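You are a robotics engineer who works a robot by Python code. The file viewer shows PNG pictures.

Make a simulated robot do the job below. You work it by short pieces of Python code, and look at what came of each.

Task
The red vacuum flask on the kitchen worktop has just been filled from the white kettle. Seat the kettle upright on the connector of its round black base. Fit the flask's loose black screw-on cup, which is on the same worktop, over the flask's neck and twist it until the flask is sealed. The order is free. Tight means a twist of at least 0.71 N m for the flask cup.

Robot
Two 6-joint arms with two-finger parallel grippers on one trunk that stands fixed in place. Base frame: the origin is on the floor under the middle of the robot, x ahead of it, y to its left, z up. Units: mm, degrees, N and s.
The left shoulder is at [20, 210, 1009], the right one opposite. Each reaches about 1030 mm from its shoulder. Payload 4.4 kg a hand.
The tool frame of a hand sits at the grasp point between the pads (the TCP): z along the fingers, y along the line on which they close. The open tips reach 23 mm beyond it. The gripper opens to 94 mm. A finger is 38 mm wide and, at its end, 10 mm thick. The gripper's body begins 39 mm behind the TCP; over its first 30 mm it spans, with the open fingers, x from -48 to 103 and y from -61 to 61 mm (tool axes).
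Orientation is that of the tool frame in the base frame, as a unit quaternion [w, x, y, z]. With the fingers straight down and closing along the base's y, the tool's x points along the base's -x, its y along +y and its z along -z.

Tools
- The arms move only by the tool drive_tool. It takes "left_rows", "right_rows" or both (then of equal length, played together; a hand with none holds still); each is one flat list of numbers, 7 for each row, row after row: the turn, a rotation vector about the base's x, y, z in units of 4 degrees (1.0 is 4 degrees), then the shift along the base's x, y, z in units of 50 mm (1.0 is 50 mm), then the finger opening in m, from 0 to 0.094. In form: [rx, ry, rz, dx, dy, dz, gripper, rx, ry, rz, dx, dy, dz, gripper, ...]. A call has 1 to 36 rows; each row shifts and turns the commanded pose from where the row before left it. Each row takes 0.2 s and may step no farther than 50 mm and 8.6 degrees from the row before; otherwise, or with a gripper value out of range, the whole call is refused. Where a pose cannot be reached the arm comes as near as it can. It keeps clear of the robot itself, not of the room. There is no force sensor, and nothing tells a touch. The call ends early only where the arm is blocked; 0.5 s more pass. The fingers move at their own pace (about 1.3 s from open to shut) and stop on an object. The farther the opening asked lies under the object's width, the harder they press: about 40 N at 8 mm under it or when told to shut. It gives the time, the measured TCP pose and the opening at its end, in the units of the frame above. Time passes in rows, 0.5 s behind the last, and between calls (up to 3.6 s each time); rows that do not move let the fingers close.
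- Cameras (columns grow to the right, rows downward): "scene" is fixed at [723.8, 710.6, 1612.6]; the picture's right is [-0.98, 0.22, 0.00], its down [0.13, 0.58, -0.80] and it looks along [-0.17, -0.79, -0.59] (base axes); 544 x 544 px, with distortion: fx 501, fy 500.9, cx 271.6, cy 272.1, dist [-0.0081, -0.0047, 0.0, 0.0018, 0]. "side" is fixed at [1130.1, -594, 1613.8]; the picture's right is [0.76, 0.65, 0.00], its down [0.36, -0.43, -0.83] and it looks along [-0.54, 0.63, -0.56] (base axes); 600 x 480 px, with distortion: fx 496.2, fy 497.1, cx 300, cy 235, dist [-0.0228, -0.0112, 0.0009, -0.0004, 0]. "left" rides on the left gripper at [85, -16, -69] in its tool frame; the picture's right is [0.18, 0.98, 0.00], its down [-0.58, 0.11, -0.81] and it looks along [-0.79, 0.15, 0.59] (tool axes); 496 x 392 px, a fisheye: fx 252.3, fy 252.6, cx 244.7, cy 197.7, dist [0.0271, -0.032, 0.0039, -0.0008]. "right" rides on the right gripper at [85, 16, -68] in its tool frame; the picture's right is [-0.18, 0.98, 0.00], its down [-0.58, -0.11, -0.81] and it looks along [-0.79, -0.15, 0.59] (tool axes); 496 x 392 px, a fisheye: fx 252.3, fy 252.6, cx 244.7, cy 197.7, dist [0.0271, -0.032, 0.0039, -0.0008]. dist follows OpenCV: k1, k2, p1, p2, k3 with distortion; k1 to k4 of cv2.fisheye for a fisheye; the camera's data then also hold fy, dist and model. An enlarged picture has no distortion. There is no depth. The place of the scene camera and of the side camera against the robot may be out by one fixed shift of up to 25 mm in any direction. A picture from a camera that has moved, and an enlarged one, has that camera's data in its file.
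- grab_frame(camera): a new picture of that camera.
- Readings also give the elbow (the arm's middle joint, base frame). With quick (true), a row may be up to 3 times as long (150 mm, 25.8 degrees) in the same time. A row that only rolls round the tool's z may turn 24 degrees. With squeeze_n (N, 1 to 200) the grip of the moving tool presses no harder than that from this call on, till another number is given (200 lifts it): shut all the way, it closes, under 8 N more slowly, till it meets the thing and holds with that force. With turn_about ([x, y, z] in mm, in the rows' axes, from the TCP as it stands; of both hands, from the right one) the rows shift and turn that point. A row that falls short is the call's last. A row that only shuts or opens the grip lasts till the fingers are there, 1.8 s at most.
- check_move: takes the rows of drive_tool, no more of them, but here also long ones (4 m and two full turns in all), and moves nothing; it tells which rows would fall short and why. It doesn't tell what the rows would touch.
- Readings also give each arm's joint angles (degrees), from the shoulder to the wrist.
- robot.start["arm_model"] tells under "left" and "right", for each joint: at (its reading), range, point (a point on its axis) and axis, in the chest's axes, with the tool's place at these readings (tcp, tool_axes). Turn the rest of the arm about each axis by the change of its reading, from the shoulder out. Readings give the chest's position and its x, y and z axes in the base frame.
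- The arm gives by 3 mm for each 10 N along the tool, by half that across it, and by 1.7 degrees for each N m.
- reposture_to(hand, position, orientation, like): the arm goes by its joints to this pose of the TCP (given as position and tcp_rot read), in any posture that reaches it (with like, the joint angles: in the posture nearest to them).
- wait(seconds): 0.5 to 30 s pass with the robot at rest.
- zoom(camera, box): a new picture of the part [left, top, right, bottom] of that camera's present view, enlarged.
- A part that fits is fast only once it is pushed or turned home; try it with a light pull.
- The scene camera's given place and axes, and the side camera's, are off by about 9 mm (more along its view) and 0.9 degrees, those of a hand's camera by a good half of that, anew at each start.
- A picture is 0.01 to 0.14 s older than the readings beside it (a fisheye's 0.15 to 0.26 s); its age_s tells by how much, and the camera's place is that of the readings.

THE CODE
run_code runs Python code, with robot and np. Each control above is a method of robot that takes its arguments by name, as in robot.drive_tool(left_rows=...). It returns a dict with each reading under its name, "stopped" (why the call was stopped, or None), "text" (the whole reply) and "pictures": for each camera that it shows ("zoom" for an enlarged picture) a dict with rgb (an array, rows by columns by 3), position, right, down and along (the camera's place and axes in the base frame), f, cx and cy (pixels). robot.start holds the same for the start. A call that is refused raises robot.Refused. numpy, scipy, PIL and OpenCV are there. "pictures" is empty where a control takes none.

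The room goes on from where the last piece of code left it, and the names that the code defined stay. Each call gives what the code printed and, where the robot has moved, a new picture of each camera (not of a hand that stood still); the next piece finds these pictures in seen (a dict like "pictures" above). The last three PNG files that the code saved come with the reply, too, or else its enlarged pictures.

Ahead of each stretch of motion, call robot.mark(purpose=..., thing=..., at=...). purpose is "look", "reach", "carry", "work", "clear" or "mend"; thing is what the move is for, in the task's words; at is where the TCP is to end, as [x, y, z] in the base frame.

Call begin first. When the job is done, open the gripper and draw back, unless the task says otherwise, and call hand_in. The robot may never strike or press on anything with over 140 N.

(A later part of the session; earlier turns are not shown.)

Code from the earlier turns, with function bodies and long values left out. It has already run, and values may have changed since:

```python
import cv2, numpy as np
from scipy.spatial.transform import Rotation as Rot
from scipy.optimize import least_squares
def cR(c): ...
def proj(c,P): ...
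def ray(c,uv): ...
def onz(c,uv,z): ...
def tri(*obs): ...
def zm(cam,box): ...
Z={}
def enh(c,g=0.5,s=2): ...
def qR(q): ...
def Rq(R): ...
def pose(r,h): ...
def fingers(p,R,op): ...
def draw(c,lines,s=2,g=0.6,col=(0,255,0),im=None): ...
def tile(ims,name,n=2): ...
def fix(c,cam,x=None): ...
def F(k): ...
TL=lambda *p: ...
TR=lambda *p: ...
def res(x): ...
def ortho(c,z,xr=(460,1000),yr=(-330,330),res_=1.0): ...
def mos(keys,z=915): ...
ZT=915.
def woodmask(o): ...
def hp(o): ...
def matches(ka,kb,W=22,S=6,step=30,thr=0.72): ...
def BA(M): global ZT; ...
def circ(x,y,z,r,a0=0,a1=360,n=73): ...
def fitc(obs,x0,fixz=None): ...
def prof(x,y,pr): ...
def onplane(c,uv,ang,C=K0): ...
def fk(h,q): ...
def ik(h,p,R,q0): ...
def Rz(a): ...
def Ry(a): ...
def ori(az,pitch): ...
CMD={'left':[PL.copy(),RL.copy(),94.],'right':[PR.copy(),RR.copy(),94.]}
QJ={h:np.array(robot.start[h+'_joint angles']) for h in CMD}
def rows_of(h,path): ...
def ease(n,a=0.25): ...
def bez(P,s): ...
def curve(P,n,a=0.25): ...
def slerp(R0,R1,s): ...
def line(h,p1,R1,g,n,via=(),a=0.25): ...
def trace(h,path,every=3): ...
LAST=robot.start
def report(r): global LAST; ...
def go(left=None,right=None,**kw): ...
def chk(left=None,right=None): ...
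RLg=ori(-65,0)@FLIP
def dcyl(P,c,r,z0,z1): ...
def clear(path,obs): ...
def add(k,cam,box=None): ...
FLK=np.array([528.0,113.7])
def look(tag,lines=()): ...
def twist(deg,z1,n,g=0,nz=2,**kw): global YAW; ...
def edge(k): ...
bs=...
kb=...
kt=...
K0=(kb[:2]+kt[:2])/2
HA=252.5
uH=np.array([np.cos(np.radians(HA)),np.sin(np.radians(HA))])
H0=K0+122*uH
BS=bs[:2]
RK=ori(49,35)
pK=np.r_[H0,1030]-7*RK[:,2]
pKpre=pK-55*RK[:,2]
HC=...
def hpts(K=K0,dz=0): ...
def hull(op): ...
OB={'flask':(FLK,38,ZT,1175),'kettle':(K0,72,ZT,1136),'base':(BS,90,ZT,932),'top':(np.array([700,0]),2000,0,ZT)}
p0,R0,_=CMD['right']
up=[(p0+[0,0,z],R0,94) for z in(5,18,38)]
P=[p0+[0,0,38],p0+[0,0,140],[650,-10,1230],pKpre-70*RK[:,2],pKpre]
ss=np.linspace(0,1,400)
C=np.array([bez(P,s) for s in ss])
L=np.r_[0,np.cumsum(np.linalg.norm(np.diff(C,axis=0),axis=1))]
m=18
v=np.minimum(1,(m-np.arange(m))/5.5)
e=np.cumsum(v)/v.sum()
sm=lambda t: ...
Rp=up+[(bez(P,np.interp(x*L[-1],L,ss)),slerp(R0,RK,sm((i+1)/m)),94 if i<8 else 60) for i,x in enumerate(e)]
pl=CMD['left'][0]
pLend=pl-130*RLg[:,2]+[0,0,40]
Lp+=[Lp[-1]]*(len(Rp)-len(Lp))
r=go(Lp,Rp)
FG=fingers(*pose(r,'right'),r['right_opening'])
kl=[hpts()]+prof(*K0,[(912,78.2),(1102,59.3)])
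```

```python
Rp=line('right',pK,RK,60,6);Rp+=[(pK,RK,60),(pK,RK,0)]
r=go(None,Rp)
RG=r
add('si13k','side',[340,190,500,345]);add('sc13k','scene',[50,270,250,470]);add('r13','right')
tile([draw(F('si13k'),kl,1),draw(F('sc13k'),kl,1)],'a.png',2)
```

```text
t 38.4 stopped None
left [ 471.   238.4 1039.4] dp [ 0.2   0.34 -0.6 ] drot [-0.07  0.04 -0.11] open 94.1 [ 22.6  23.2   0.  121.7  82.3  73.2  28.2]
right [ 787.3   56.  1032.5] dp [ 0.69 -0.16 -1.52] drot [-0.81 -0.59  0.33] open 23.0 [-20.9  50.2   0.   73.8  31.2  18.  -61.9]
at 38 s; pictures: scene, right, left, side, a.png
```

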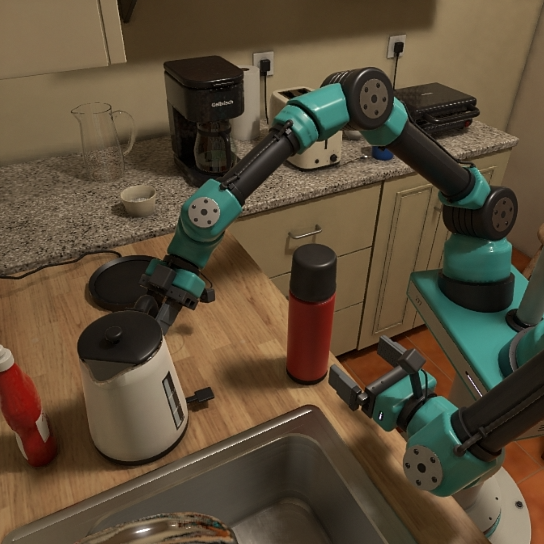

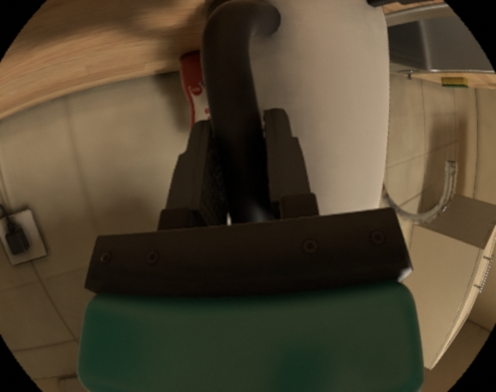

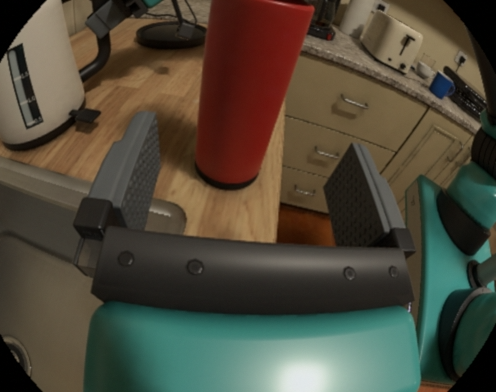

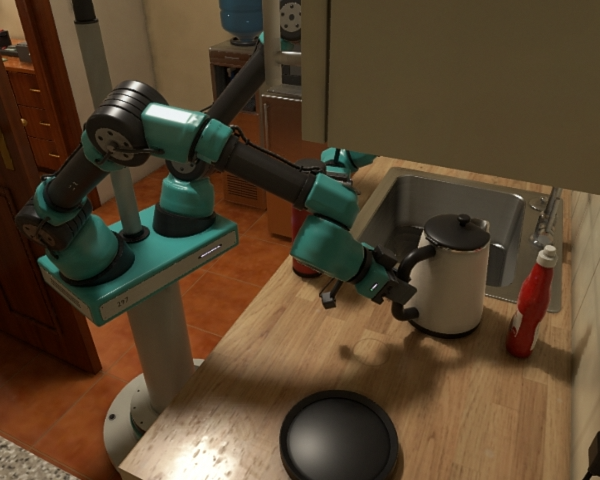

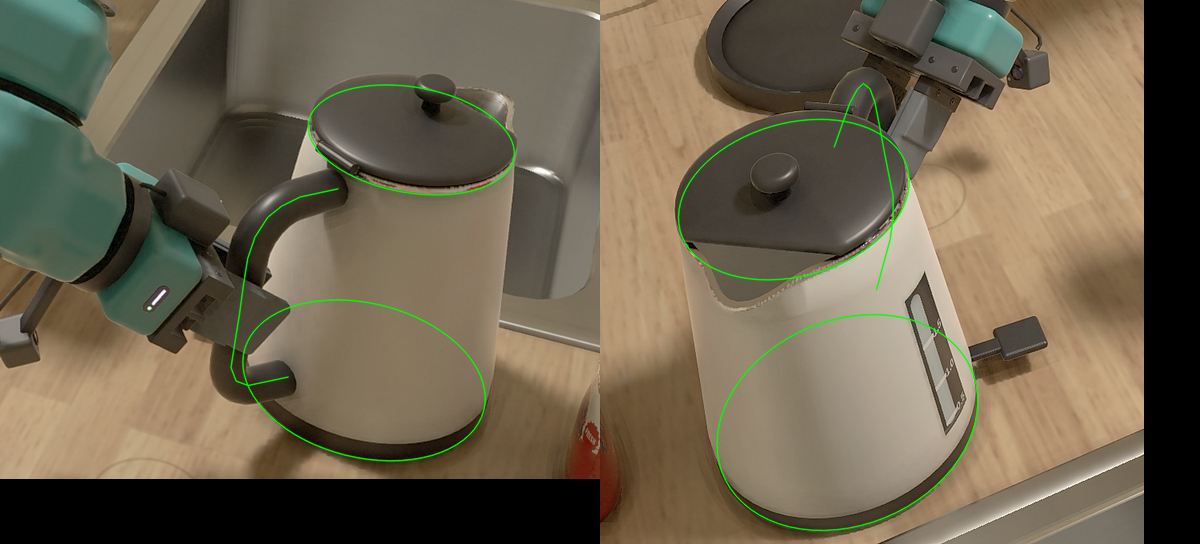

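```python
aT=np.array([-uH[1],uH[0],0]);print(aT)
def tilt(d): return Rot.from_rotvec(np.radians(d)*aT).as_matrix()
robot.mark(purpose='carry',thing="white kettle",at=[float(v) for v in (pK+np.r_[BS-K0,16]).round()])
pUp=pK+[0,-12,55]
Rp=[(p,tilt(2*min(1,(i+1)/3))@RK,0) for i,p in enumerate(curve([pK,pK+[0,0,40],pUp],7,0.3))]
r=go(None,Rp)
pg,Rg=pose(RG,'right')
def carried(r,lines):
    p,R=pose(r,'right');return [p+(l-pg)@Rg@R.T for l in lines]
add('si14k','side',[350,165,510,325]);add('sc14k','scene',[40,250,240,450]);add('r14','right')
k2=carried(r,kl)
tile([draw(F('si14k'),k2,1),draw(F('sc14k'),k2,1),enh(Z['r13'],.6,1),enh(Z['r14'],.6,1)],'a.png',2)
```

```text
[ 0.95 -0.3   0.  ]
t 40.3 stopped None
left [ 471.   238.4 1039.4] dp [ 0.2   0.34 -0.6 ] drot [-0.07  0.04 -0.11] open 94.1 [ 22.6  23.2   0.  121.7  82.3  73.2  28.2]
right [ 787.1   46.3 1088.6] dp [ 0.49  2.14 -0.42] drot [ 0.08 -0.36  0.69] open 24.2 [-21.1  46.7   0.   71.9  30.7  22.5 -59.3]
at 40 s; pictures: scene, right, side, a.png
```

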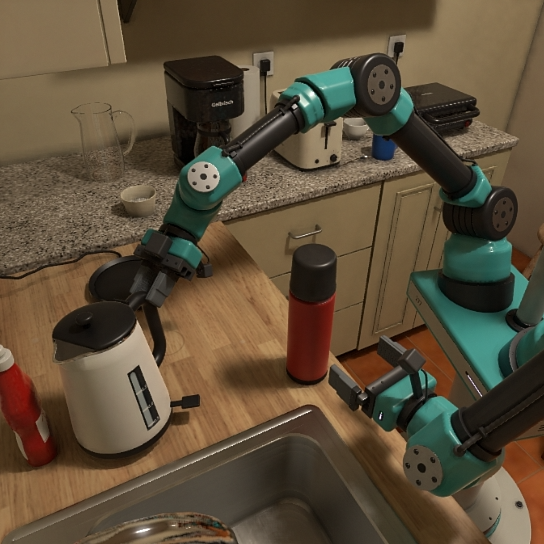

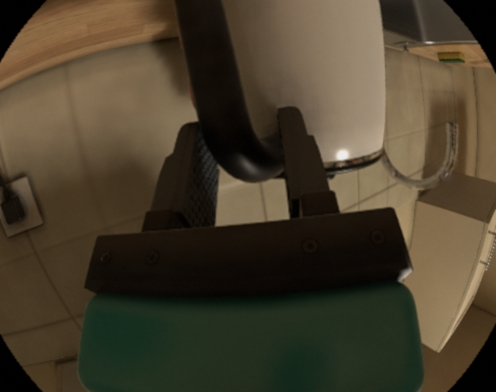

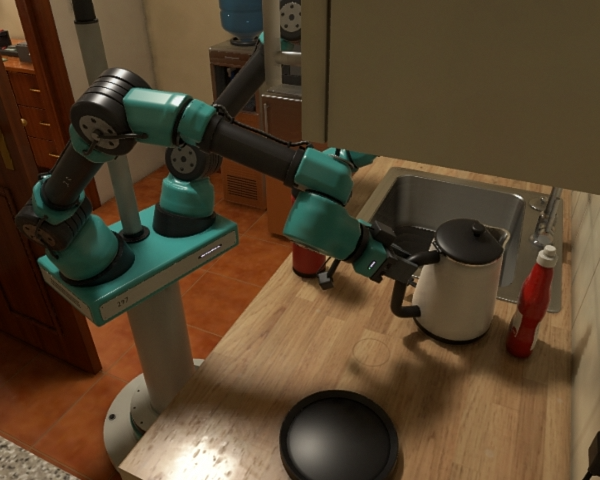

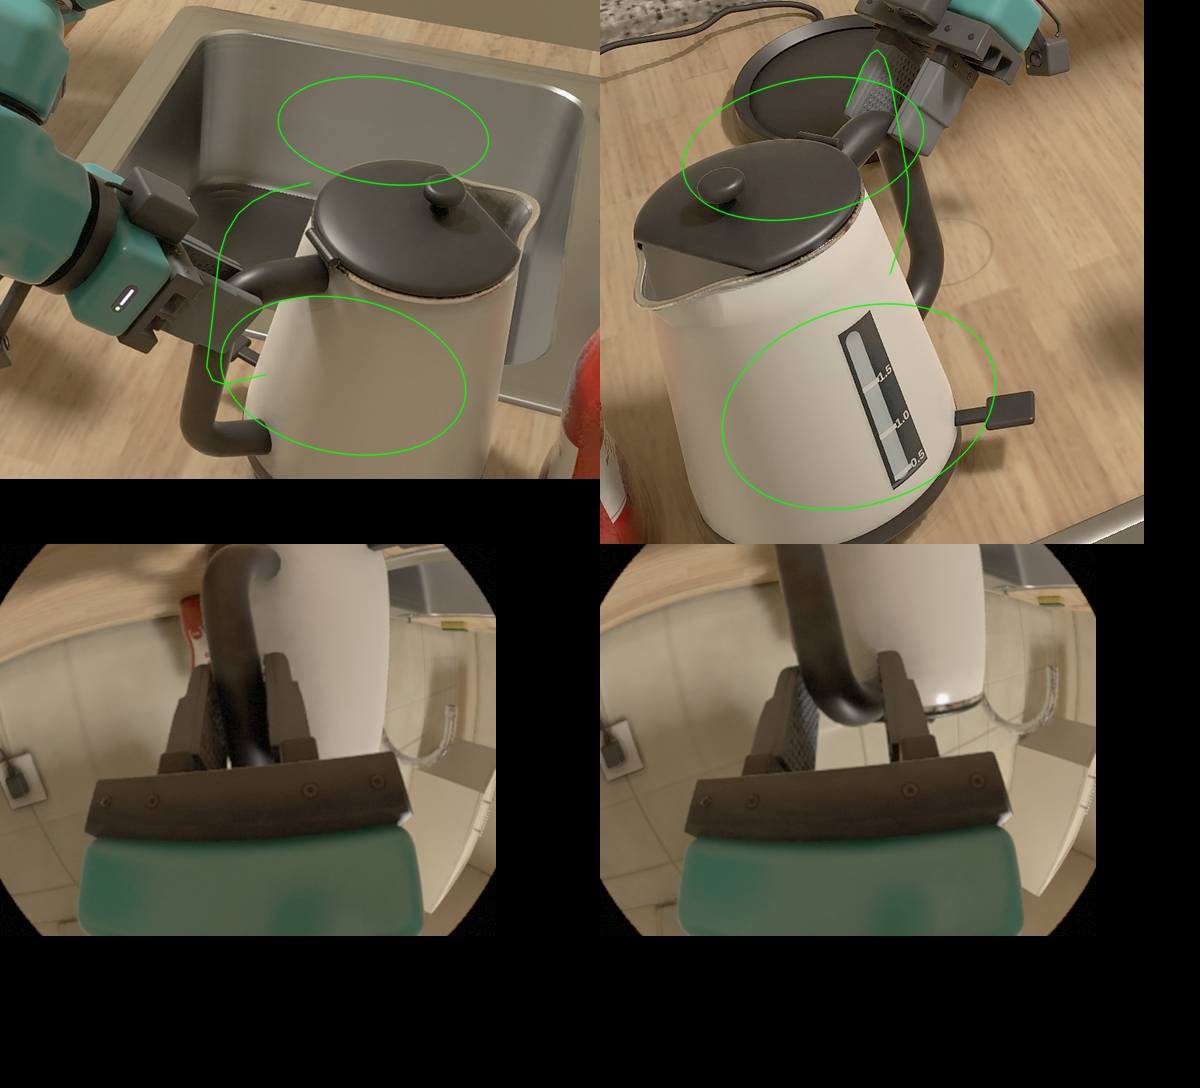

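```python
g=robot.grab_frame(camera='right');print(g['text'])
print(r['text'])
add('si15k','side',[370,200,530,360]);add('sc15k','scene',[30,275,230,475]);add('l15k','left',[0,0,150,160]);add('r15','right',[130,40,360,250]);add('si15g','side',[365,225,465,325]);add('sc15g','scene',[105,240,200,335])
tile([enh(Z[k],.6,1) for k in('si15k','sc15k','l15k','r15','si15g','sc15g')],'a.png',3)
```

```text
taken
time: 40.3
left_position: [471.0, 238.4, 1039.4]
left_tcp_rot: [0.381, 0.596, -0.38, 0.596]
left_opening: 94.1
left_joint angles: [22.6, 23.2, 0.0, 121.7, 82.3, 73.2, 28.2]
left_elbow: [225.1, 433.0, 1369.5]
right_position: [787.1, 46.3, 1088.6]
right_tcp_rot: [0.432, -0.367, 0.798, 0.205]
right_opening: 24.2
right_joint angles: [-21.1, 46.7, 0.0, 71.9, 30.7, 22.5, -59.3]
right_elbow: [366.0, -185.7, 1330.0]
right joints allow a turn about the tool's z of: [230.0, -110.0]
chest position: [0.2, 0.2, 1009.6]
chest axes: [[1.0, 0.0003, -0.0001], [-0.0003, 1.0, 0.0], [0.0001, 0.0, 1.0]]
at 40 s; pictures: a.png
```

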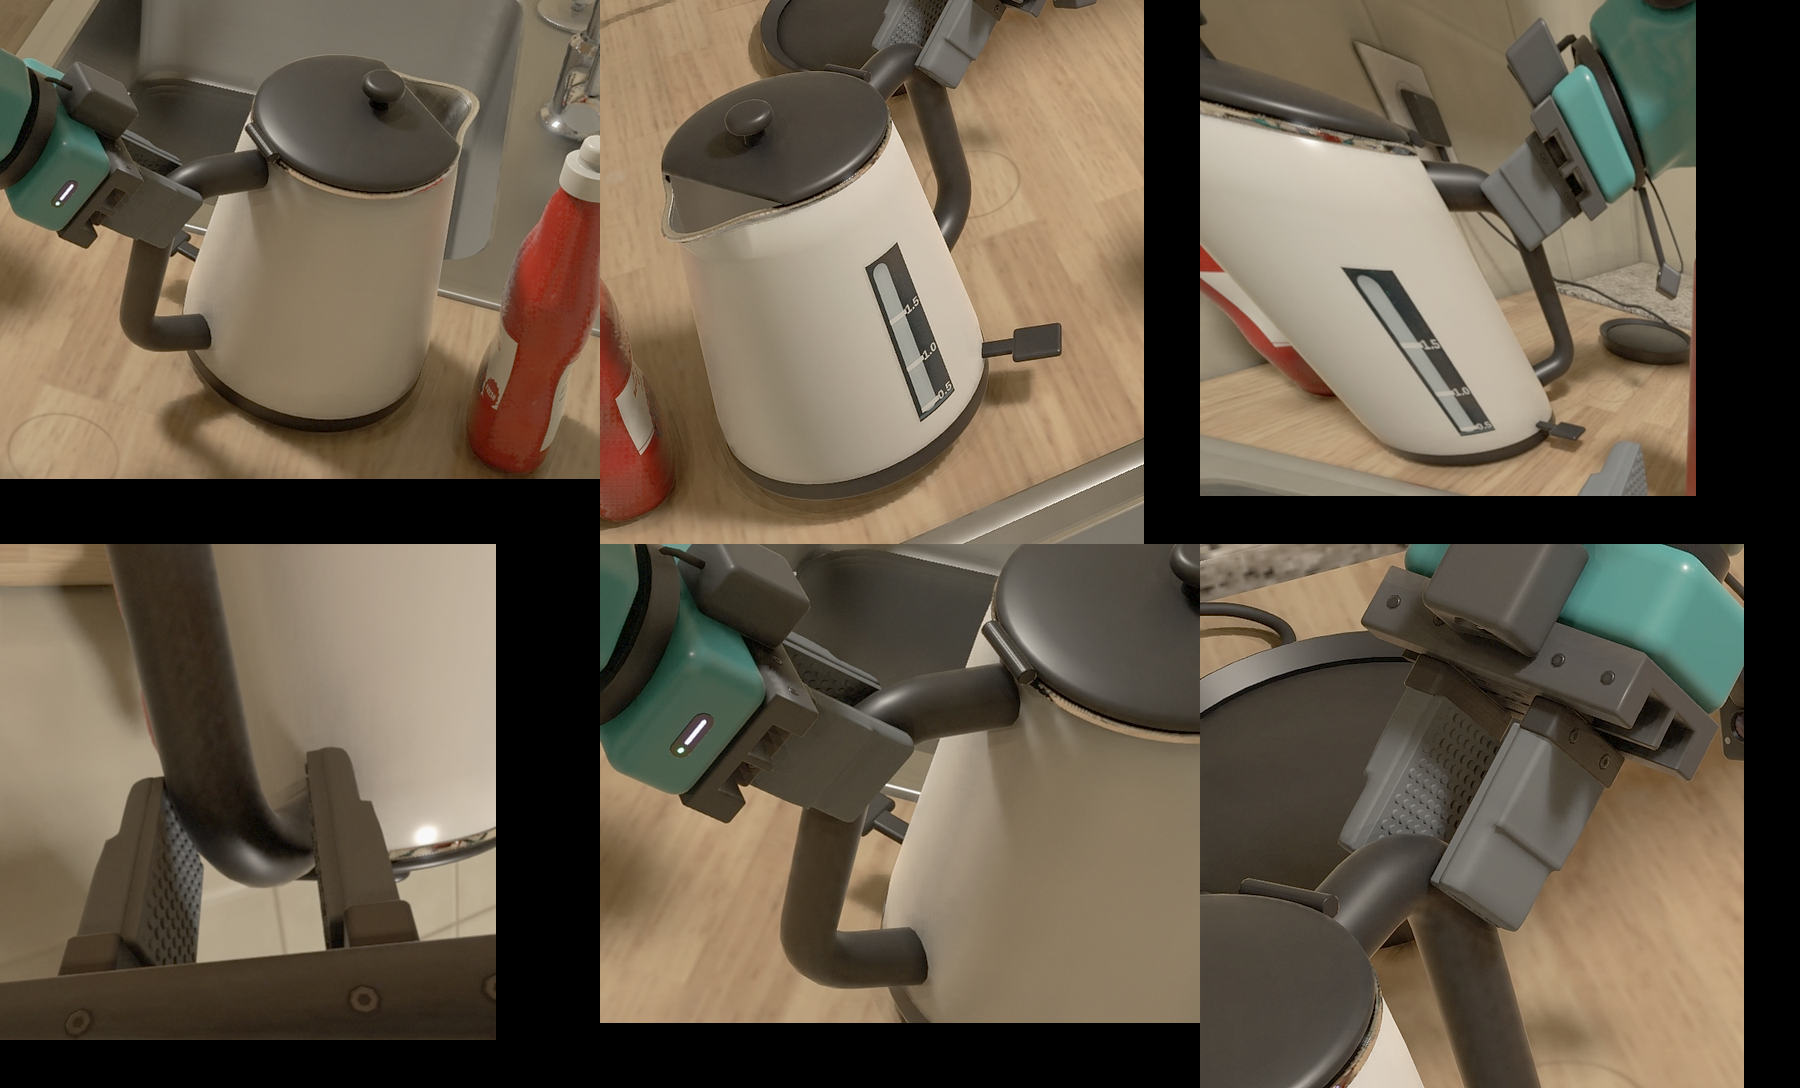

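```python
def T(*o): 
    p,e=tri(*[(F(k),uv) for k,uv in o]);print(p,e);return p
print('before')
KN0=T(('sc_k',(214,209)),('si_k',(340,81)),('l_k',(237,419)))
L10=T(('sc_k',(433,330)),('l_k',(200,53)),('r_g2',(438,10)),('si_k',(95,293)))
L20=T(('sc_k',(441,352)),('l_k',(241,53)),('r_g2',(466,5)))
print('now')
KN1=T(('si15k',(383,83)),('sc15k',(147,116)))
L21=T(('sc15k',(462,355)),('l15k',(378,441)))
def kfit(ptobs,cobs,x0=np.zeros(6)):
    C0=np.r_[K0,ZT]
    def tf(x,P): return (np.atleast_2d(P)-C0)@Rot.from_rotvec(np.radians(x[3:])).as_matrix().T+C0+x[:3]
    def res(x):
        r=[]
        for k,P,uv in ptobs: r+=list(proj(F(k),tf(x,P))[0]-uv)
        for k,cr,pts in cobs:
            uv=proj(F(k),tf(x,cr))
            for q in pts:
                a=uv[:-1];b=uv[1:];t=np.clip(((q-a)*(b-a)).sum(1)/((b-a)**2).sum(1),0,1);r.append(np.linalg.norm(a+t[:,None]*(b-a)-q,axis=1).min())
        return np.array(r)
    s=least_squares(res,np.array(x0,float),loss='soft_l1',f_scale=2);print('pose',s.x,'centre',C0+s.x[:3],'rms',np.sqrt(np.mean(s.fun**2)))
    return s.x,lambda P: tf(s.x,P)
cB=circ(*K0,911.75,78.2);cT=circ(*K0,1102.1,59.3)
x,tf=kfit([('si15k',KN0,(383,83)),('sc15k',KN0,(147,116)),('sc15k',L10,(460,323)),('sc15k',L20,(462,353))],
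 [('si15k',cB,[(330,432),(270,423),(215,392),(385,418)]),('sc15k',cB,[(225,500),(160,487),(300,480),(360,435)]),('si15k',cT,[(330,196),(380,201),(420,192)])],[25,0,0,0,0,-20])
k2=[tf(l) for l in kl]
pr,Rr=pose(LAST,'right')
ims=[draw(F(k),k2,1) for k in('si15k','sc15k','l15k')]+[draw(F(k),fingers(pr,Rr,24.2)+k2[:1],1) for k in('r15','si15g','sc15g')]
tile(ims,'a.png',3)
print('handle in tool frame',(k2[0]-pr)@Rr)
```

```text
before
[ 830.21  190.21 1132.6 ] [1.0, 1.4, 2.0]
[704.84 140.94 933.43] [1.5, 1.7, 4.2, 2.3]
[702.02 163.03 932.47] [1.7, 2.4, 1.3]
now
[ 871.23  160.83 1141.89] [1.3, 1.3]
[727.75 131.78 900.08] [15.9, 15.9]
pose [ 23.45  -1.51  11.01   6.63   4.62 -15.53] centre [850.51 175.33 920.81] rms 1.7400385596092682
handle in tool frame [[-42.51   5.75  62.47]
 [-28.89   1.25  34.34]
 [-19.75  -0.34  23.8 ]
 [-10.59  -1.09  18.19]
 [  3.01  -0.75  18.25]
 [ 16.34   0.49  23.64]
 [ 33.51   2.94  35.49]
 [ 49.58   5.32  47.16]
 [ 65.94   7.65  58.43]
 [ 83.91  10.21  70.86]
 [ 91.59  12.62  83.8 ]
 [ 92.28  15.03  97.78]
 [ 79.49  20.5  131.42]]
at 40 s; pictures: a.png
```

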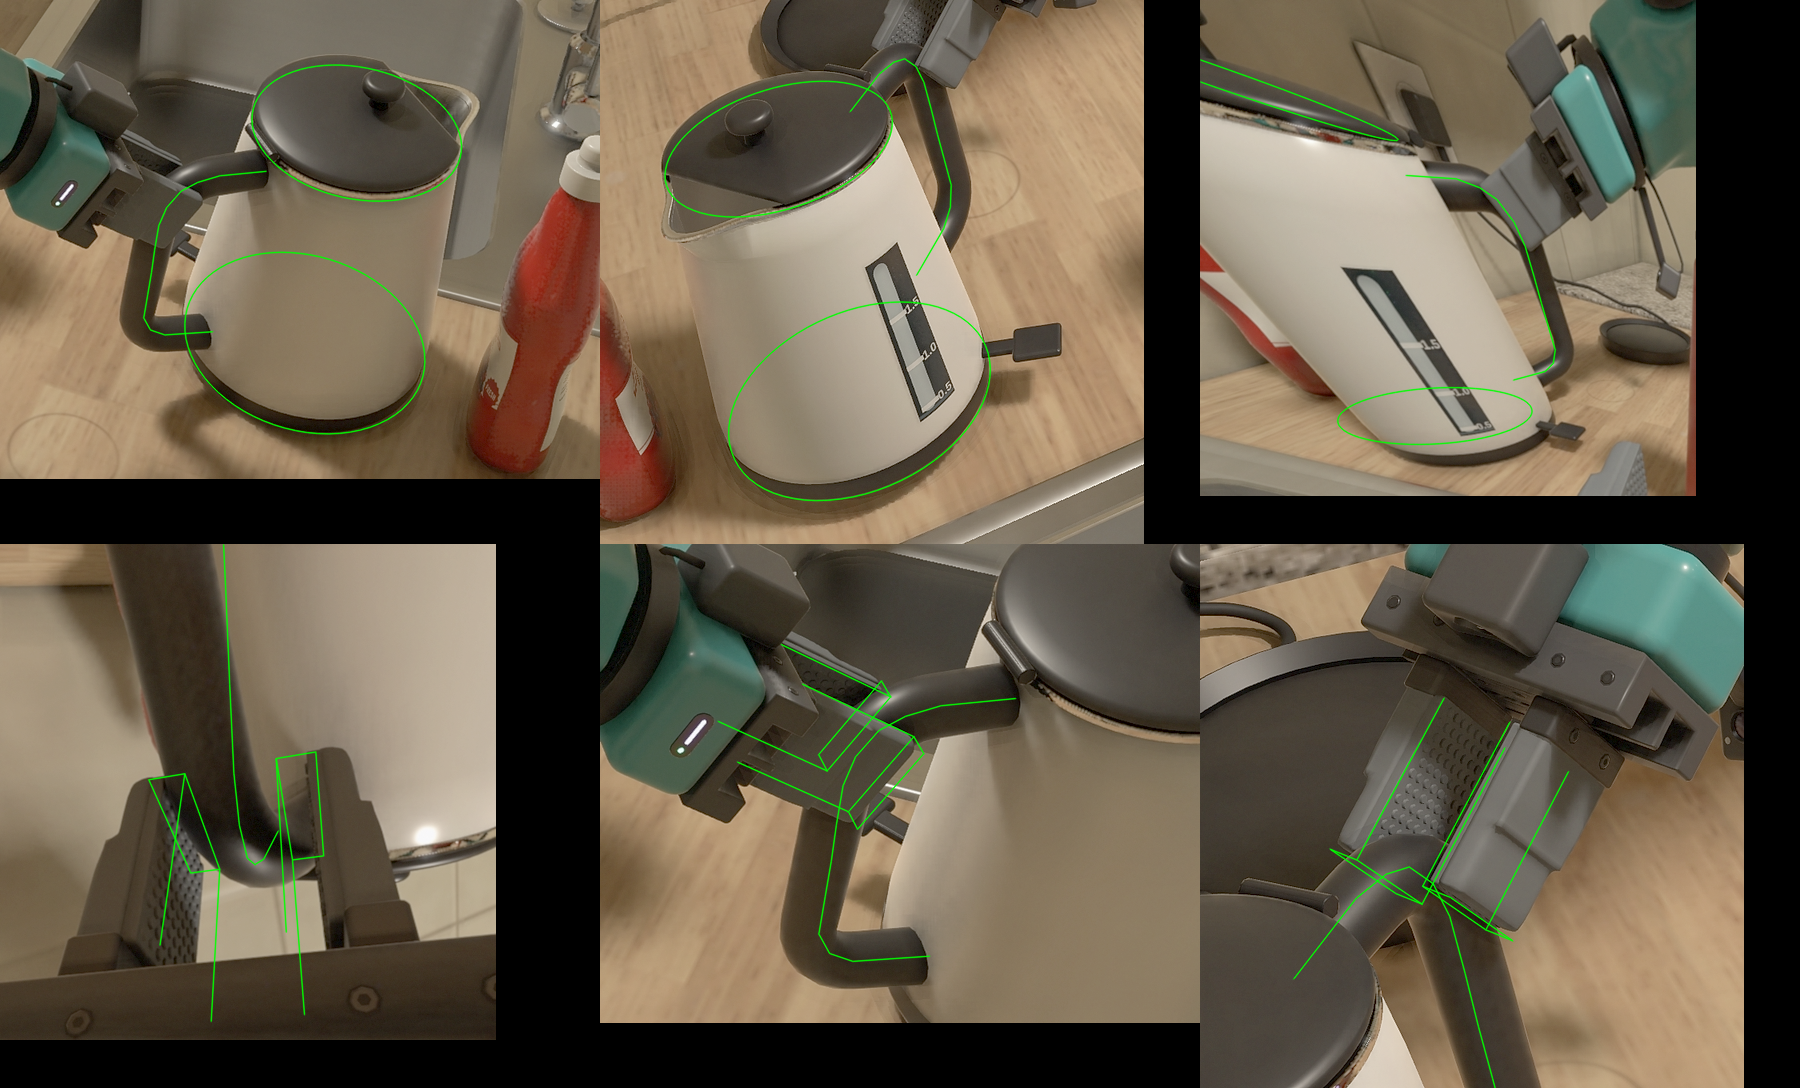

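```python
r=robot.wait(seconds=1.0);report(r)
add('si16k','side',[370,200,530,360]);add('sc16k','scene',[30,275,230,475]);add('l16k','left',[0,0,150,160]);add('r16','right',[130,40,360,250]);add('si16g','side',[365,225,465,325]);add('sc16g','scene',[105,240,200,335])
tile([enh(Z[k],.6,1) for k in('si16k','sc16k','l16k','r16','si16g','sc16g')],'a.png',3)
```

```text
t 41.3 stopped None
left [ 471.   238.3 1039.4] dp [ 0.2   0.24 -0.6 ] drot [-0.09  0.16  0.  ] open 94.1 [ 22.6  23.2   0.  121.7  82.3  73.2  28.2]
right [ 787.7   45.5 1089.1] dp [1.09 1.34 0.08] drot [-0.59 -0.6   0.31] open 23.8 [-21.2  46.7   0.   72.2  29.5  21.8 -58.4]
at 41 s; pictures: scene, side, a.png
```

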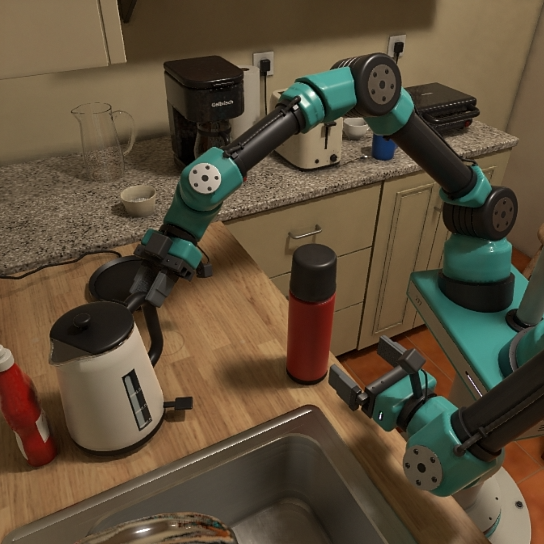

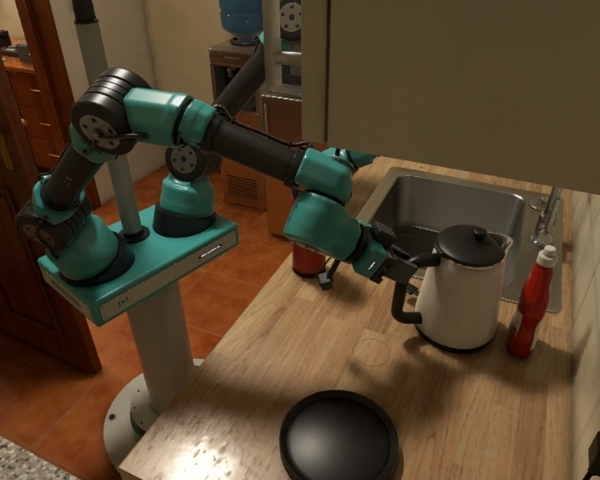

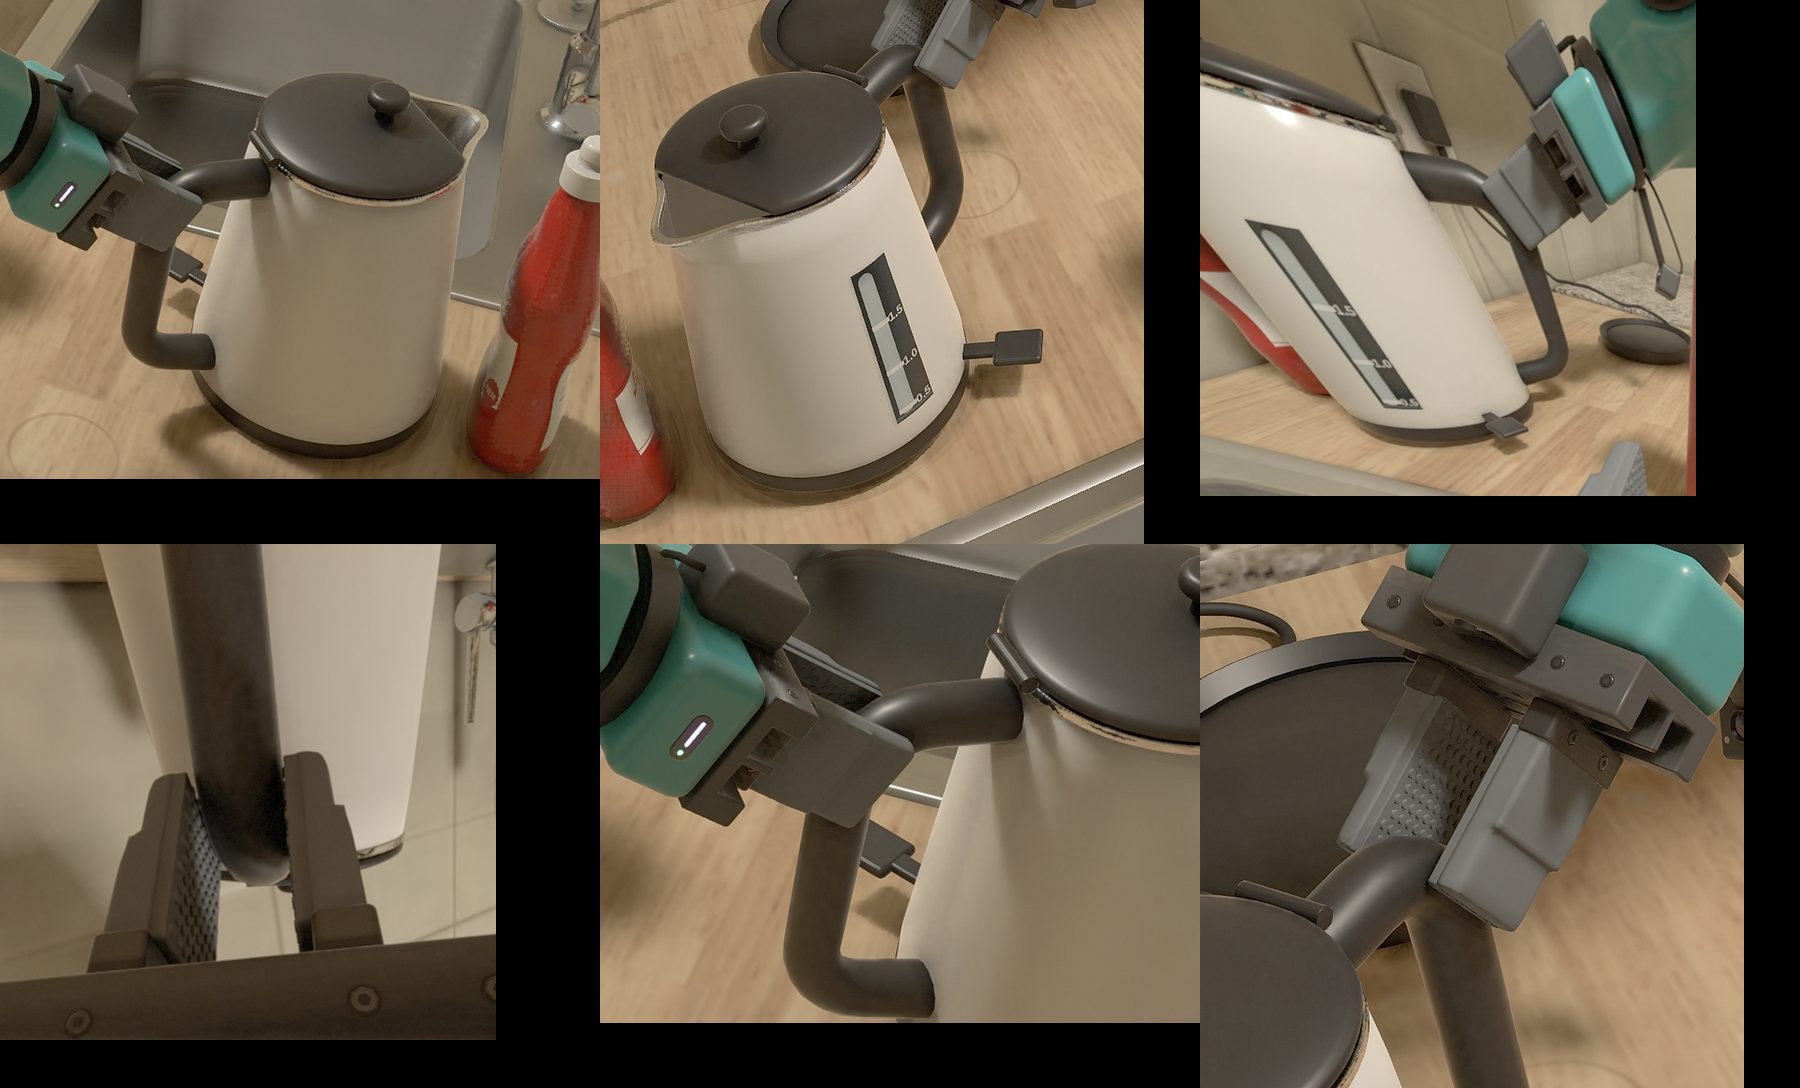

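```python
x,tf=kfit([('si16k',KN0,(388,95)),('sc16k',KN0,(143,121)),('sc16k',L10,(441,331)),('sc16k',L20,(442,362))],
 [('si16k',cB,[(335,458),(280,450),(220,415),(395,441)]),('sc16k',cB,[(215,490),(150,478),(290,470),(345,425)]),('l16k',cB,[(240,442),(190,436),(300,433)]),('si16k',cT,[(330,203),(380,208),(420,201)])],[25,0,0,0,0,-20])
k2=[tf(l) for l in kl];pr,Rr=pose(LAST,'right')
ims=[draw(F(k),k2,1) for k in('si16k','sc16k','l16k')]+[draw(F(k),fingers(pr,Rr,23.8)+k2[:1],1) for k in('r16','si16g','sc16g')]
tile(ims,'a.png',3)
print('foot z range',k2[1][:,2].min(),k2[1][:,2].max());print('handle in tool frame',(k2[0]-pr)@Rr)
for k in('si15k','sc15k','l15k','r15'):print(k,Z[k]['age_s'])
```

```text
pose [ 35.75 -17.38   4.79   3.23   1.94 -19.71] centre [862.81 159.46 914.59] rms 1.7916882519787205
foot z range 911.6690897616087 921.8967158944771
handle in tool frame [[-39.83   3.96  63.69]
 [-26.9    1.77  34.96]
 [-18.03   1.    24.12]
 [ -9.01   0.64  18.25]
 [  4.59   0.81  18.02]
 [ 18.05   1.42  23.18]
 [ 35.52   2.61  34.79]
 [ 51.87   3.78  46.24]
 [ 68.52   4.92  57.28]
 [ 86.8    6.17  69.47]
 [ 94.8    7.34  82.38]
 [ 95.83   8.52  96.51]
 [ 83.87  11.18 130.78]]
si15k 0.034
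sc15k 0.016
l15k 0.207
r15 0.207
at 41 s; pictures: a.png
```

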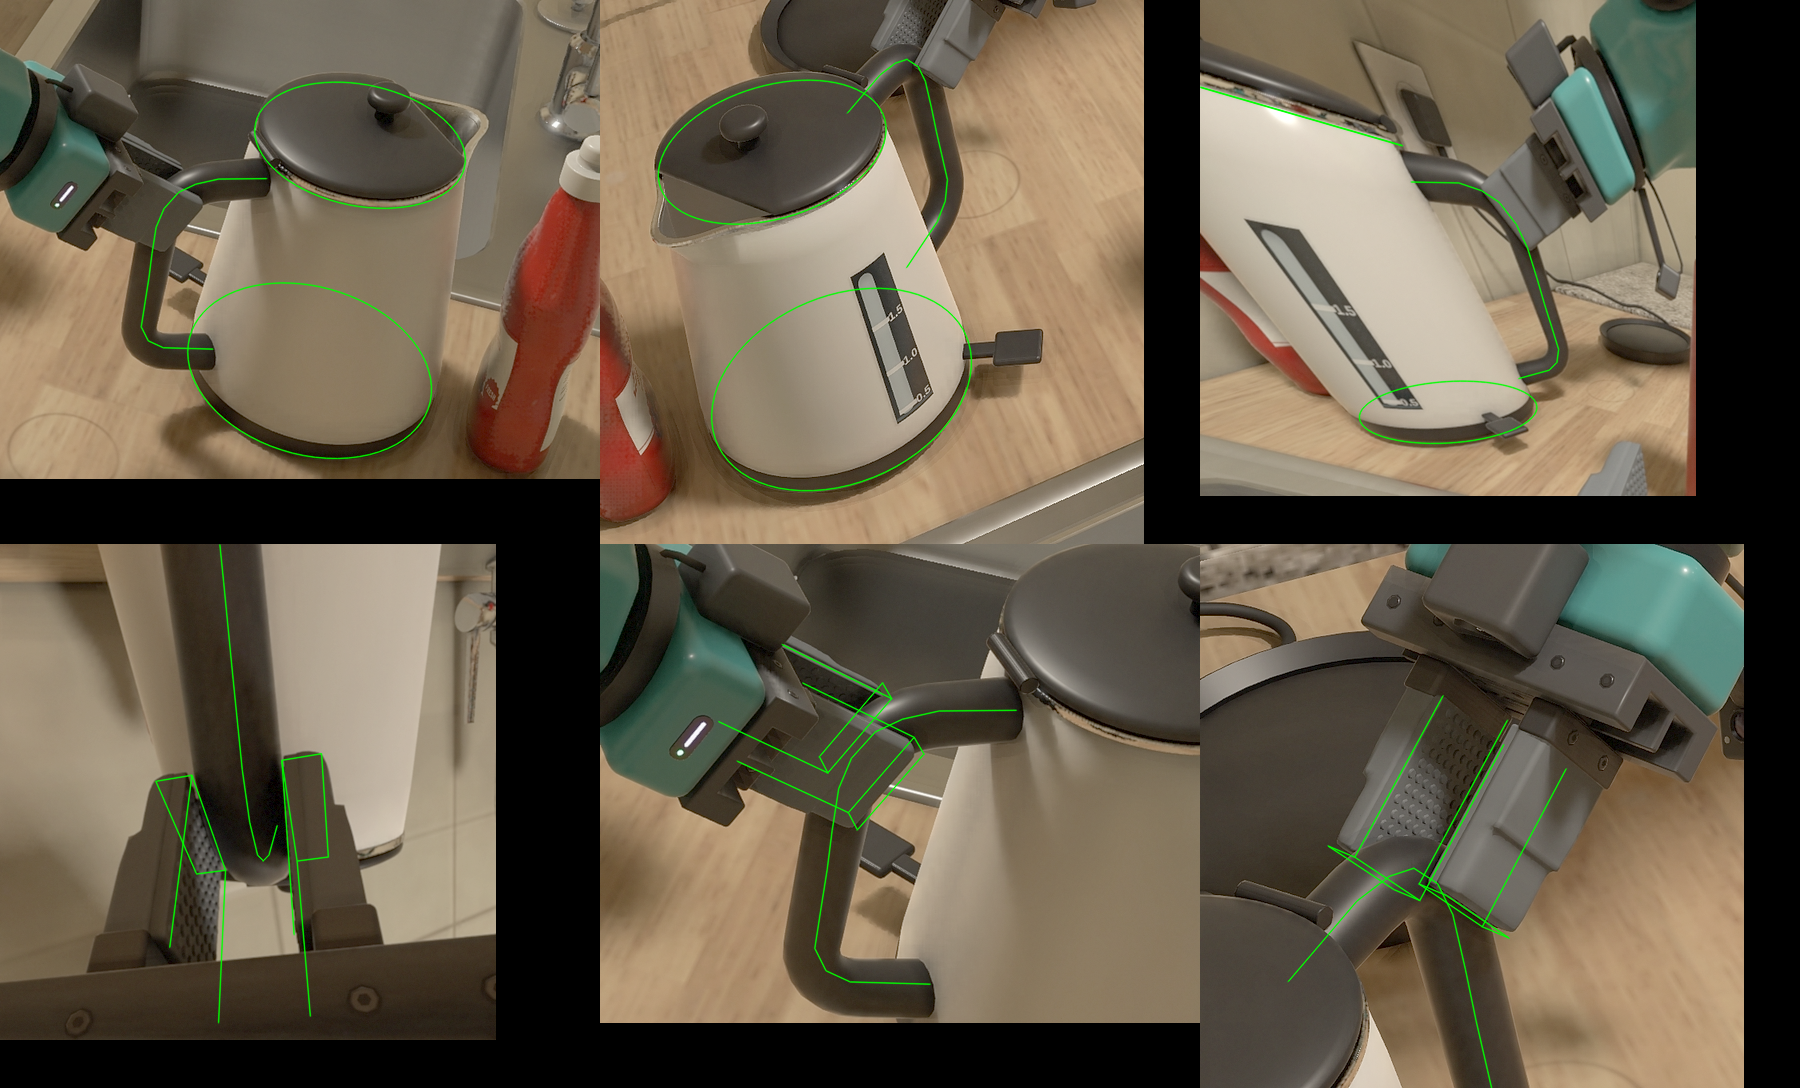

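```python
XK=x.copy();TFK=tf
# gauge corners in the kettle's first pose
GA=[T(('l_k',a),('sc_k',b)) for a,b in[((294,144),(360,430)),((325,165),(373,400))]]
inv=lambda P:(np.array(P)-np.r_[K0,ZT]-XK[:3])@Rot.from_rotvec(np.radians(XK[3:])).as_matrix()+np.r_[K0,ZT]
G=[inv(T(('l16k',a),('sc16k',b))) for a,b in[((47,221),(251,275)),((98,228),(286,254)),((184,408),(299,423)),((223,408),(332,398))]]
Hh=hpts()
x2,tf2=kfit([('l15k',G[0],(141,267)),('l15k',G[1],(192,271)),('l15k',G[2],(262,435)),('l15k',G[3],(295,431)),('l15k',(L10+L20)/2,(376,434))],
 [('l15k',cB,[(260,465),(220,459),(310,457)]),('r15',Hh,[(163,5),(190,150),(215,240)]),('l15k',Hh,[(260,185),(342,280),(358,340),(345,368)])],[0,0,5,0,0,0])
k3=[tf2(l) for l in kl]
print(k3[1][:,2].min(),k3[1][:,2].max());print((k3[0]-pr)@Rr)
tile([draw(F('l15k'),k3,1),draw(F('r15'),k3+fingers(pr,Rr,36),1)],'a.png')
```

```text
[768.76 205.15 919.02] [3.7, 3.7]
[751.44 225.63 970.05] [2.2, 2.2]
[ 831.8   207.9  1063.26] [0.2, 0.2]
[ 813.83  194.92 1063.5 ] [1.4, 1.4]
[822.83 225.28 955.95] [0.6, 0.6]
[804.74 208.05 954.39] [2.6, 2.6]
pose [ -1.24 -11.34   4.9   -0.23  -1.99   4.44] centre [825.82 165.51 914.7 ] rms 1.9922894802408984
914.1626268701058 919.6298410227442
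[[-35.14  28.74  52.9 ]
 [-24.9   14.53  26.63]
 [-17.21   8.01  16.86]
 [ -9.01   3.26  11.74]
 [  3.98  -0.75  12.04]
 [ 17.24  -2.76  17.37]
 [ 34.81  -3.57  28.86]
 [ 51.3   -4.12  40.16]
 [ 68.04  -4.9   51.09]
 [ 86.43  -5.73  63.15]
 [ 95.04  -3.34  75.48]
 [ 97.07   1.52  88.69]
 [ 88.16  17.48 120.17]]
at 41 s; pictures: a.png
```

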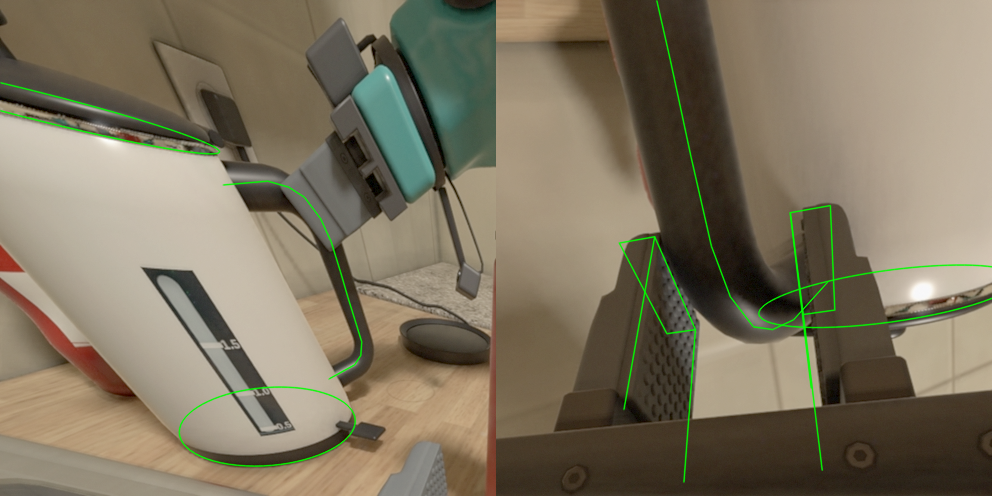

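```python
foot=TFK(cB);low=foot[foot[:,2].argmin()]
zk=Rot.from_rotvec(np.radians(XK[3:])).apply([0,0,1]);ax=np.cross(zk,[0,0,1]);ang=np.arcsin(np.linalg.norm(ax));ax/=np.linalg.norm(ax)
print(low,ax,np.degrees(ang))
p0,R0,_=CMD['right'];path=[]
for s in ease(5):
    Q=Rot.from_rotvec(ax*ang*s*0.92).as_matrix();path.append((low+Q@(p0-low),Q@R0,0))
path+=[(path[-1][0],path[-1][1],0),(path[-1][0],path[-1][1],48)]
print(path[-1][0])
robot.mark(purpose='mend',thing="white kettle",at=[float(v) for v in path[-1][0].round()])
r=go(None,path)
add('si17k','side',[370,200,530,360]);add('sc17k','scene',[30,275,230,475]);add('l17k','left',[0,0,150,160]);add('r17','right',[130,40,360,250]);add('si17g','side',[365,225,465,325]);add('sc17g','scene',[105,240,200,335])
tile([enh(Z[k],.6,1) for k in('si17k','sc17k','l17k','r17','si17g','sc17g')],'a.png',3)
```

```text
[889.9   86.15 911.42] [-0.93 -0.36  0.  ] 3.7499099341392133
[ 782.76   54.13 1088.81]
t 43.1 stopped None
left [ 471.   238.3 1039.4] dp [ 0.2   0.24 -0.6 ] drot [-0.02  0.11 -0.15] open 94.1 [ 22.6  23.2   0.  121.7  82.3  73.2  28.2]
right [ 783.6   55.1 1088. ] dp [ 0.84  0.97 -0.81] drot [0.11 0.13 0.11] open 47.7 [-22.8  46.6   0.   73.8  22.9  19.8 -52.9]
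at 43 s; pictures: scene, right, side, a.png
```

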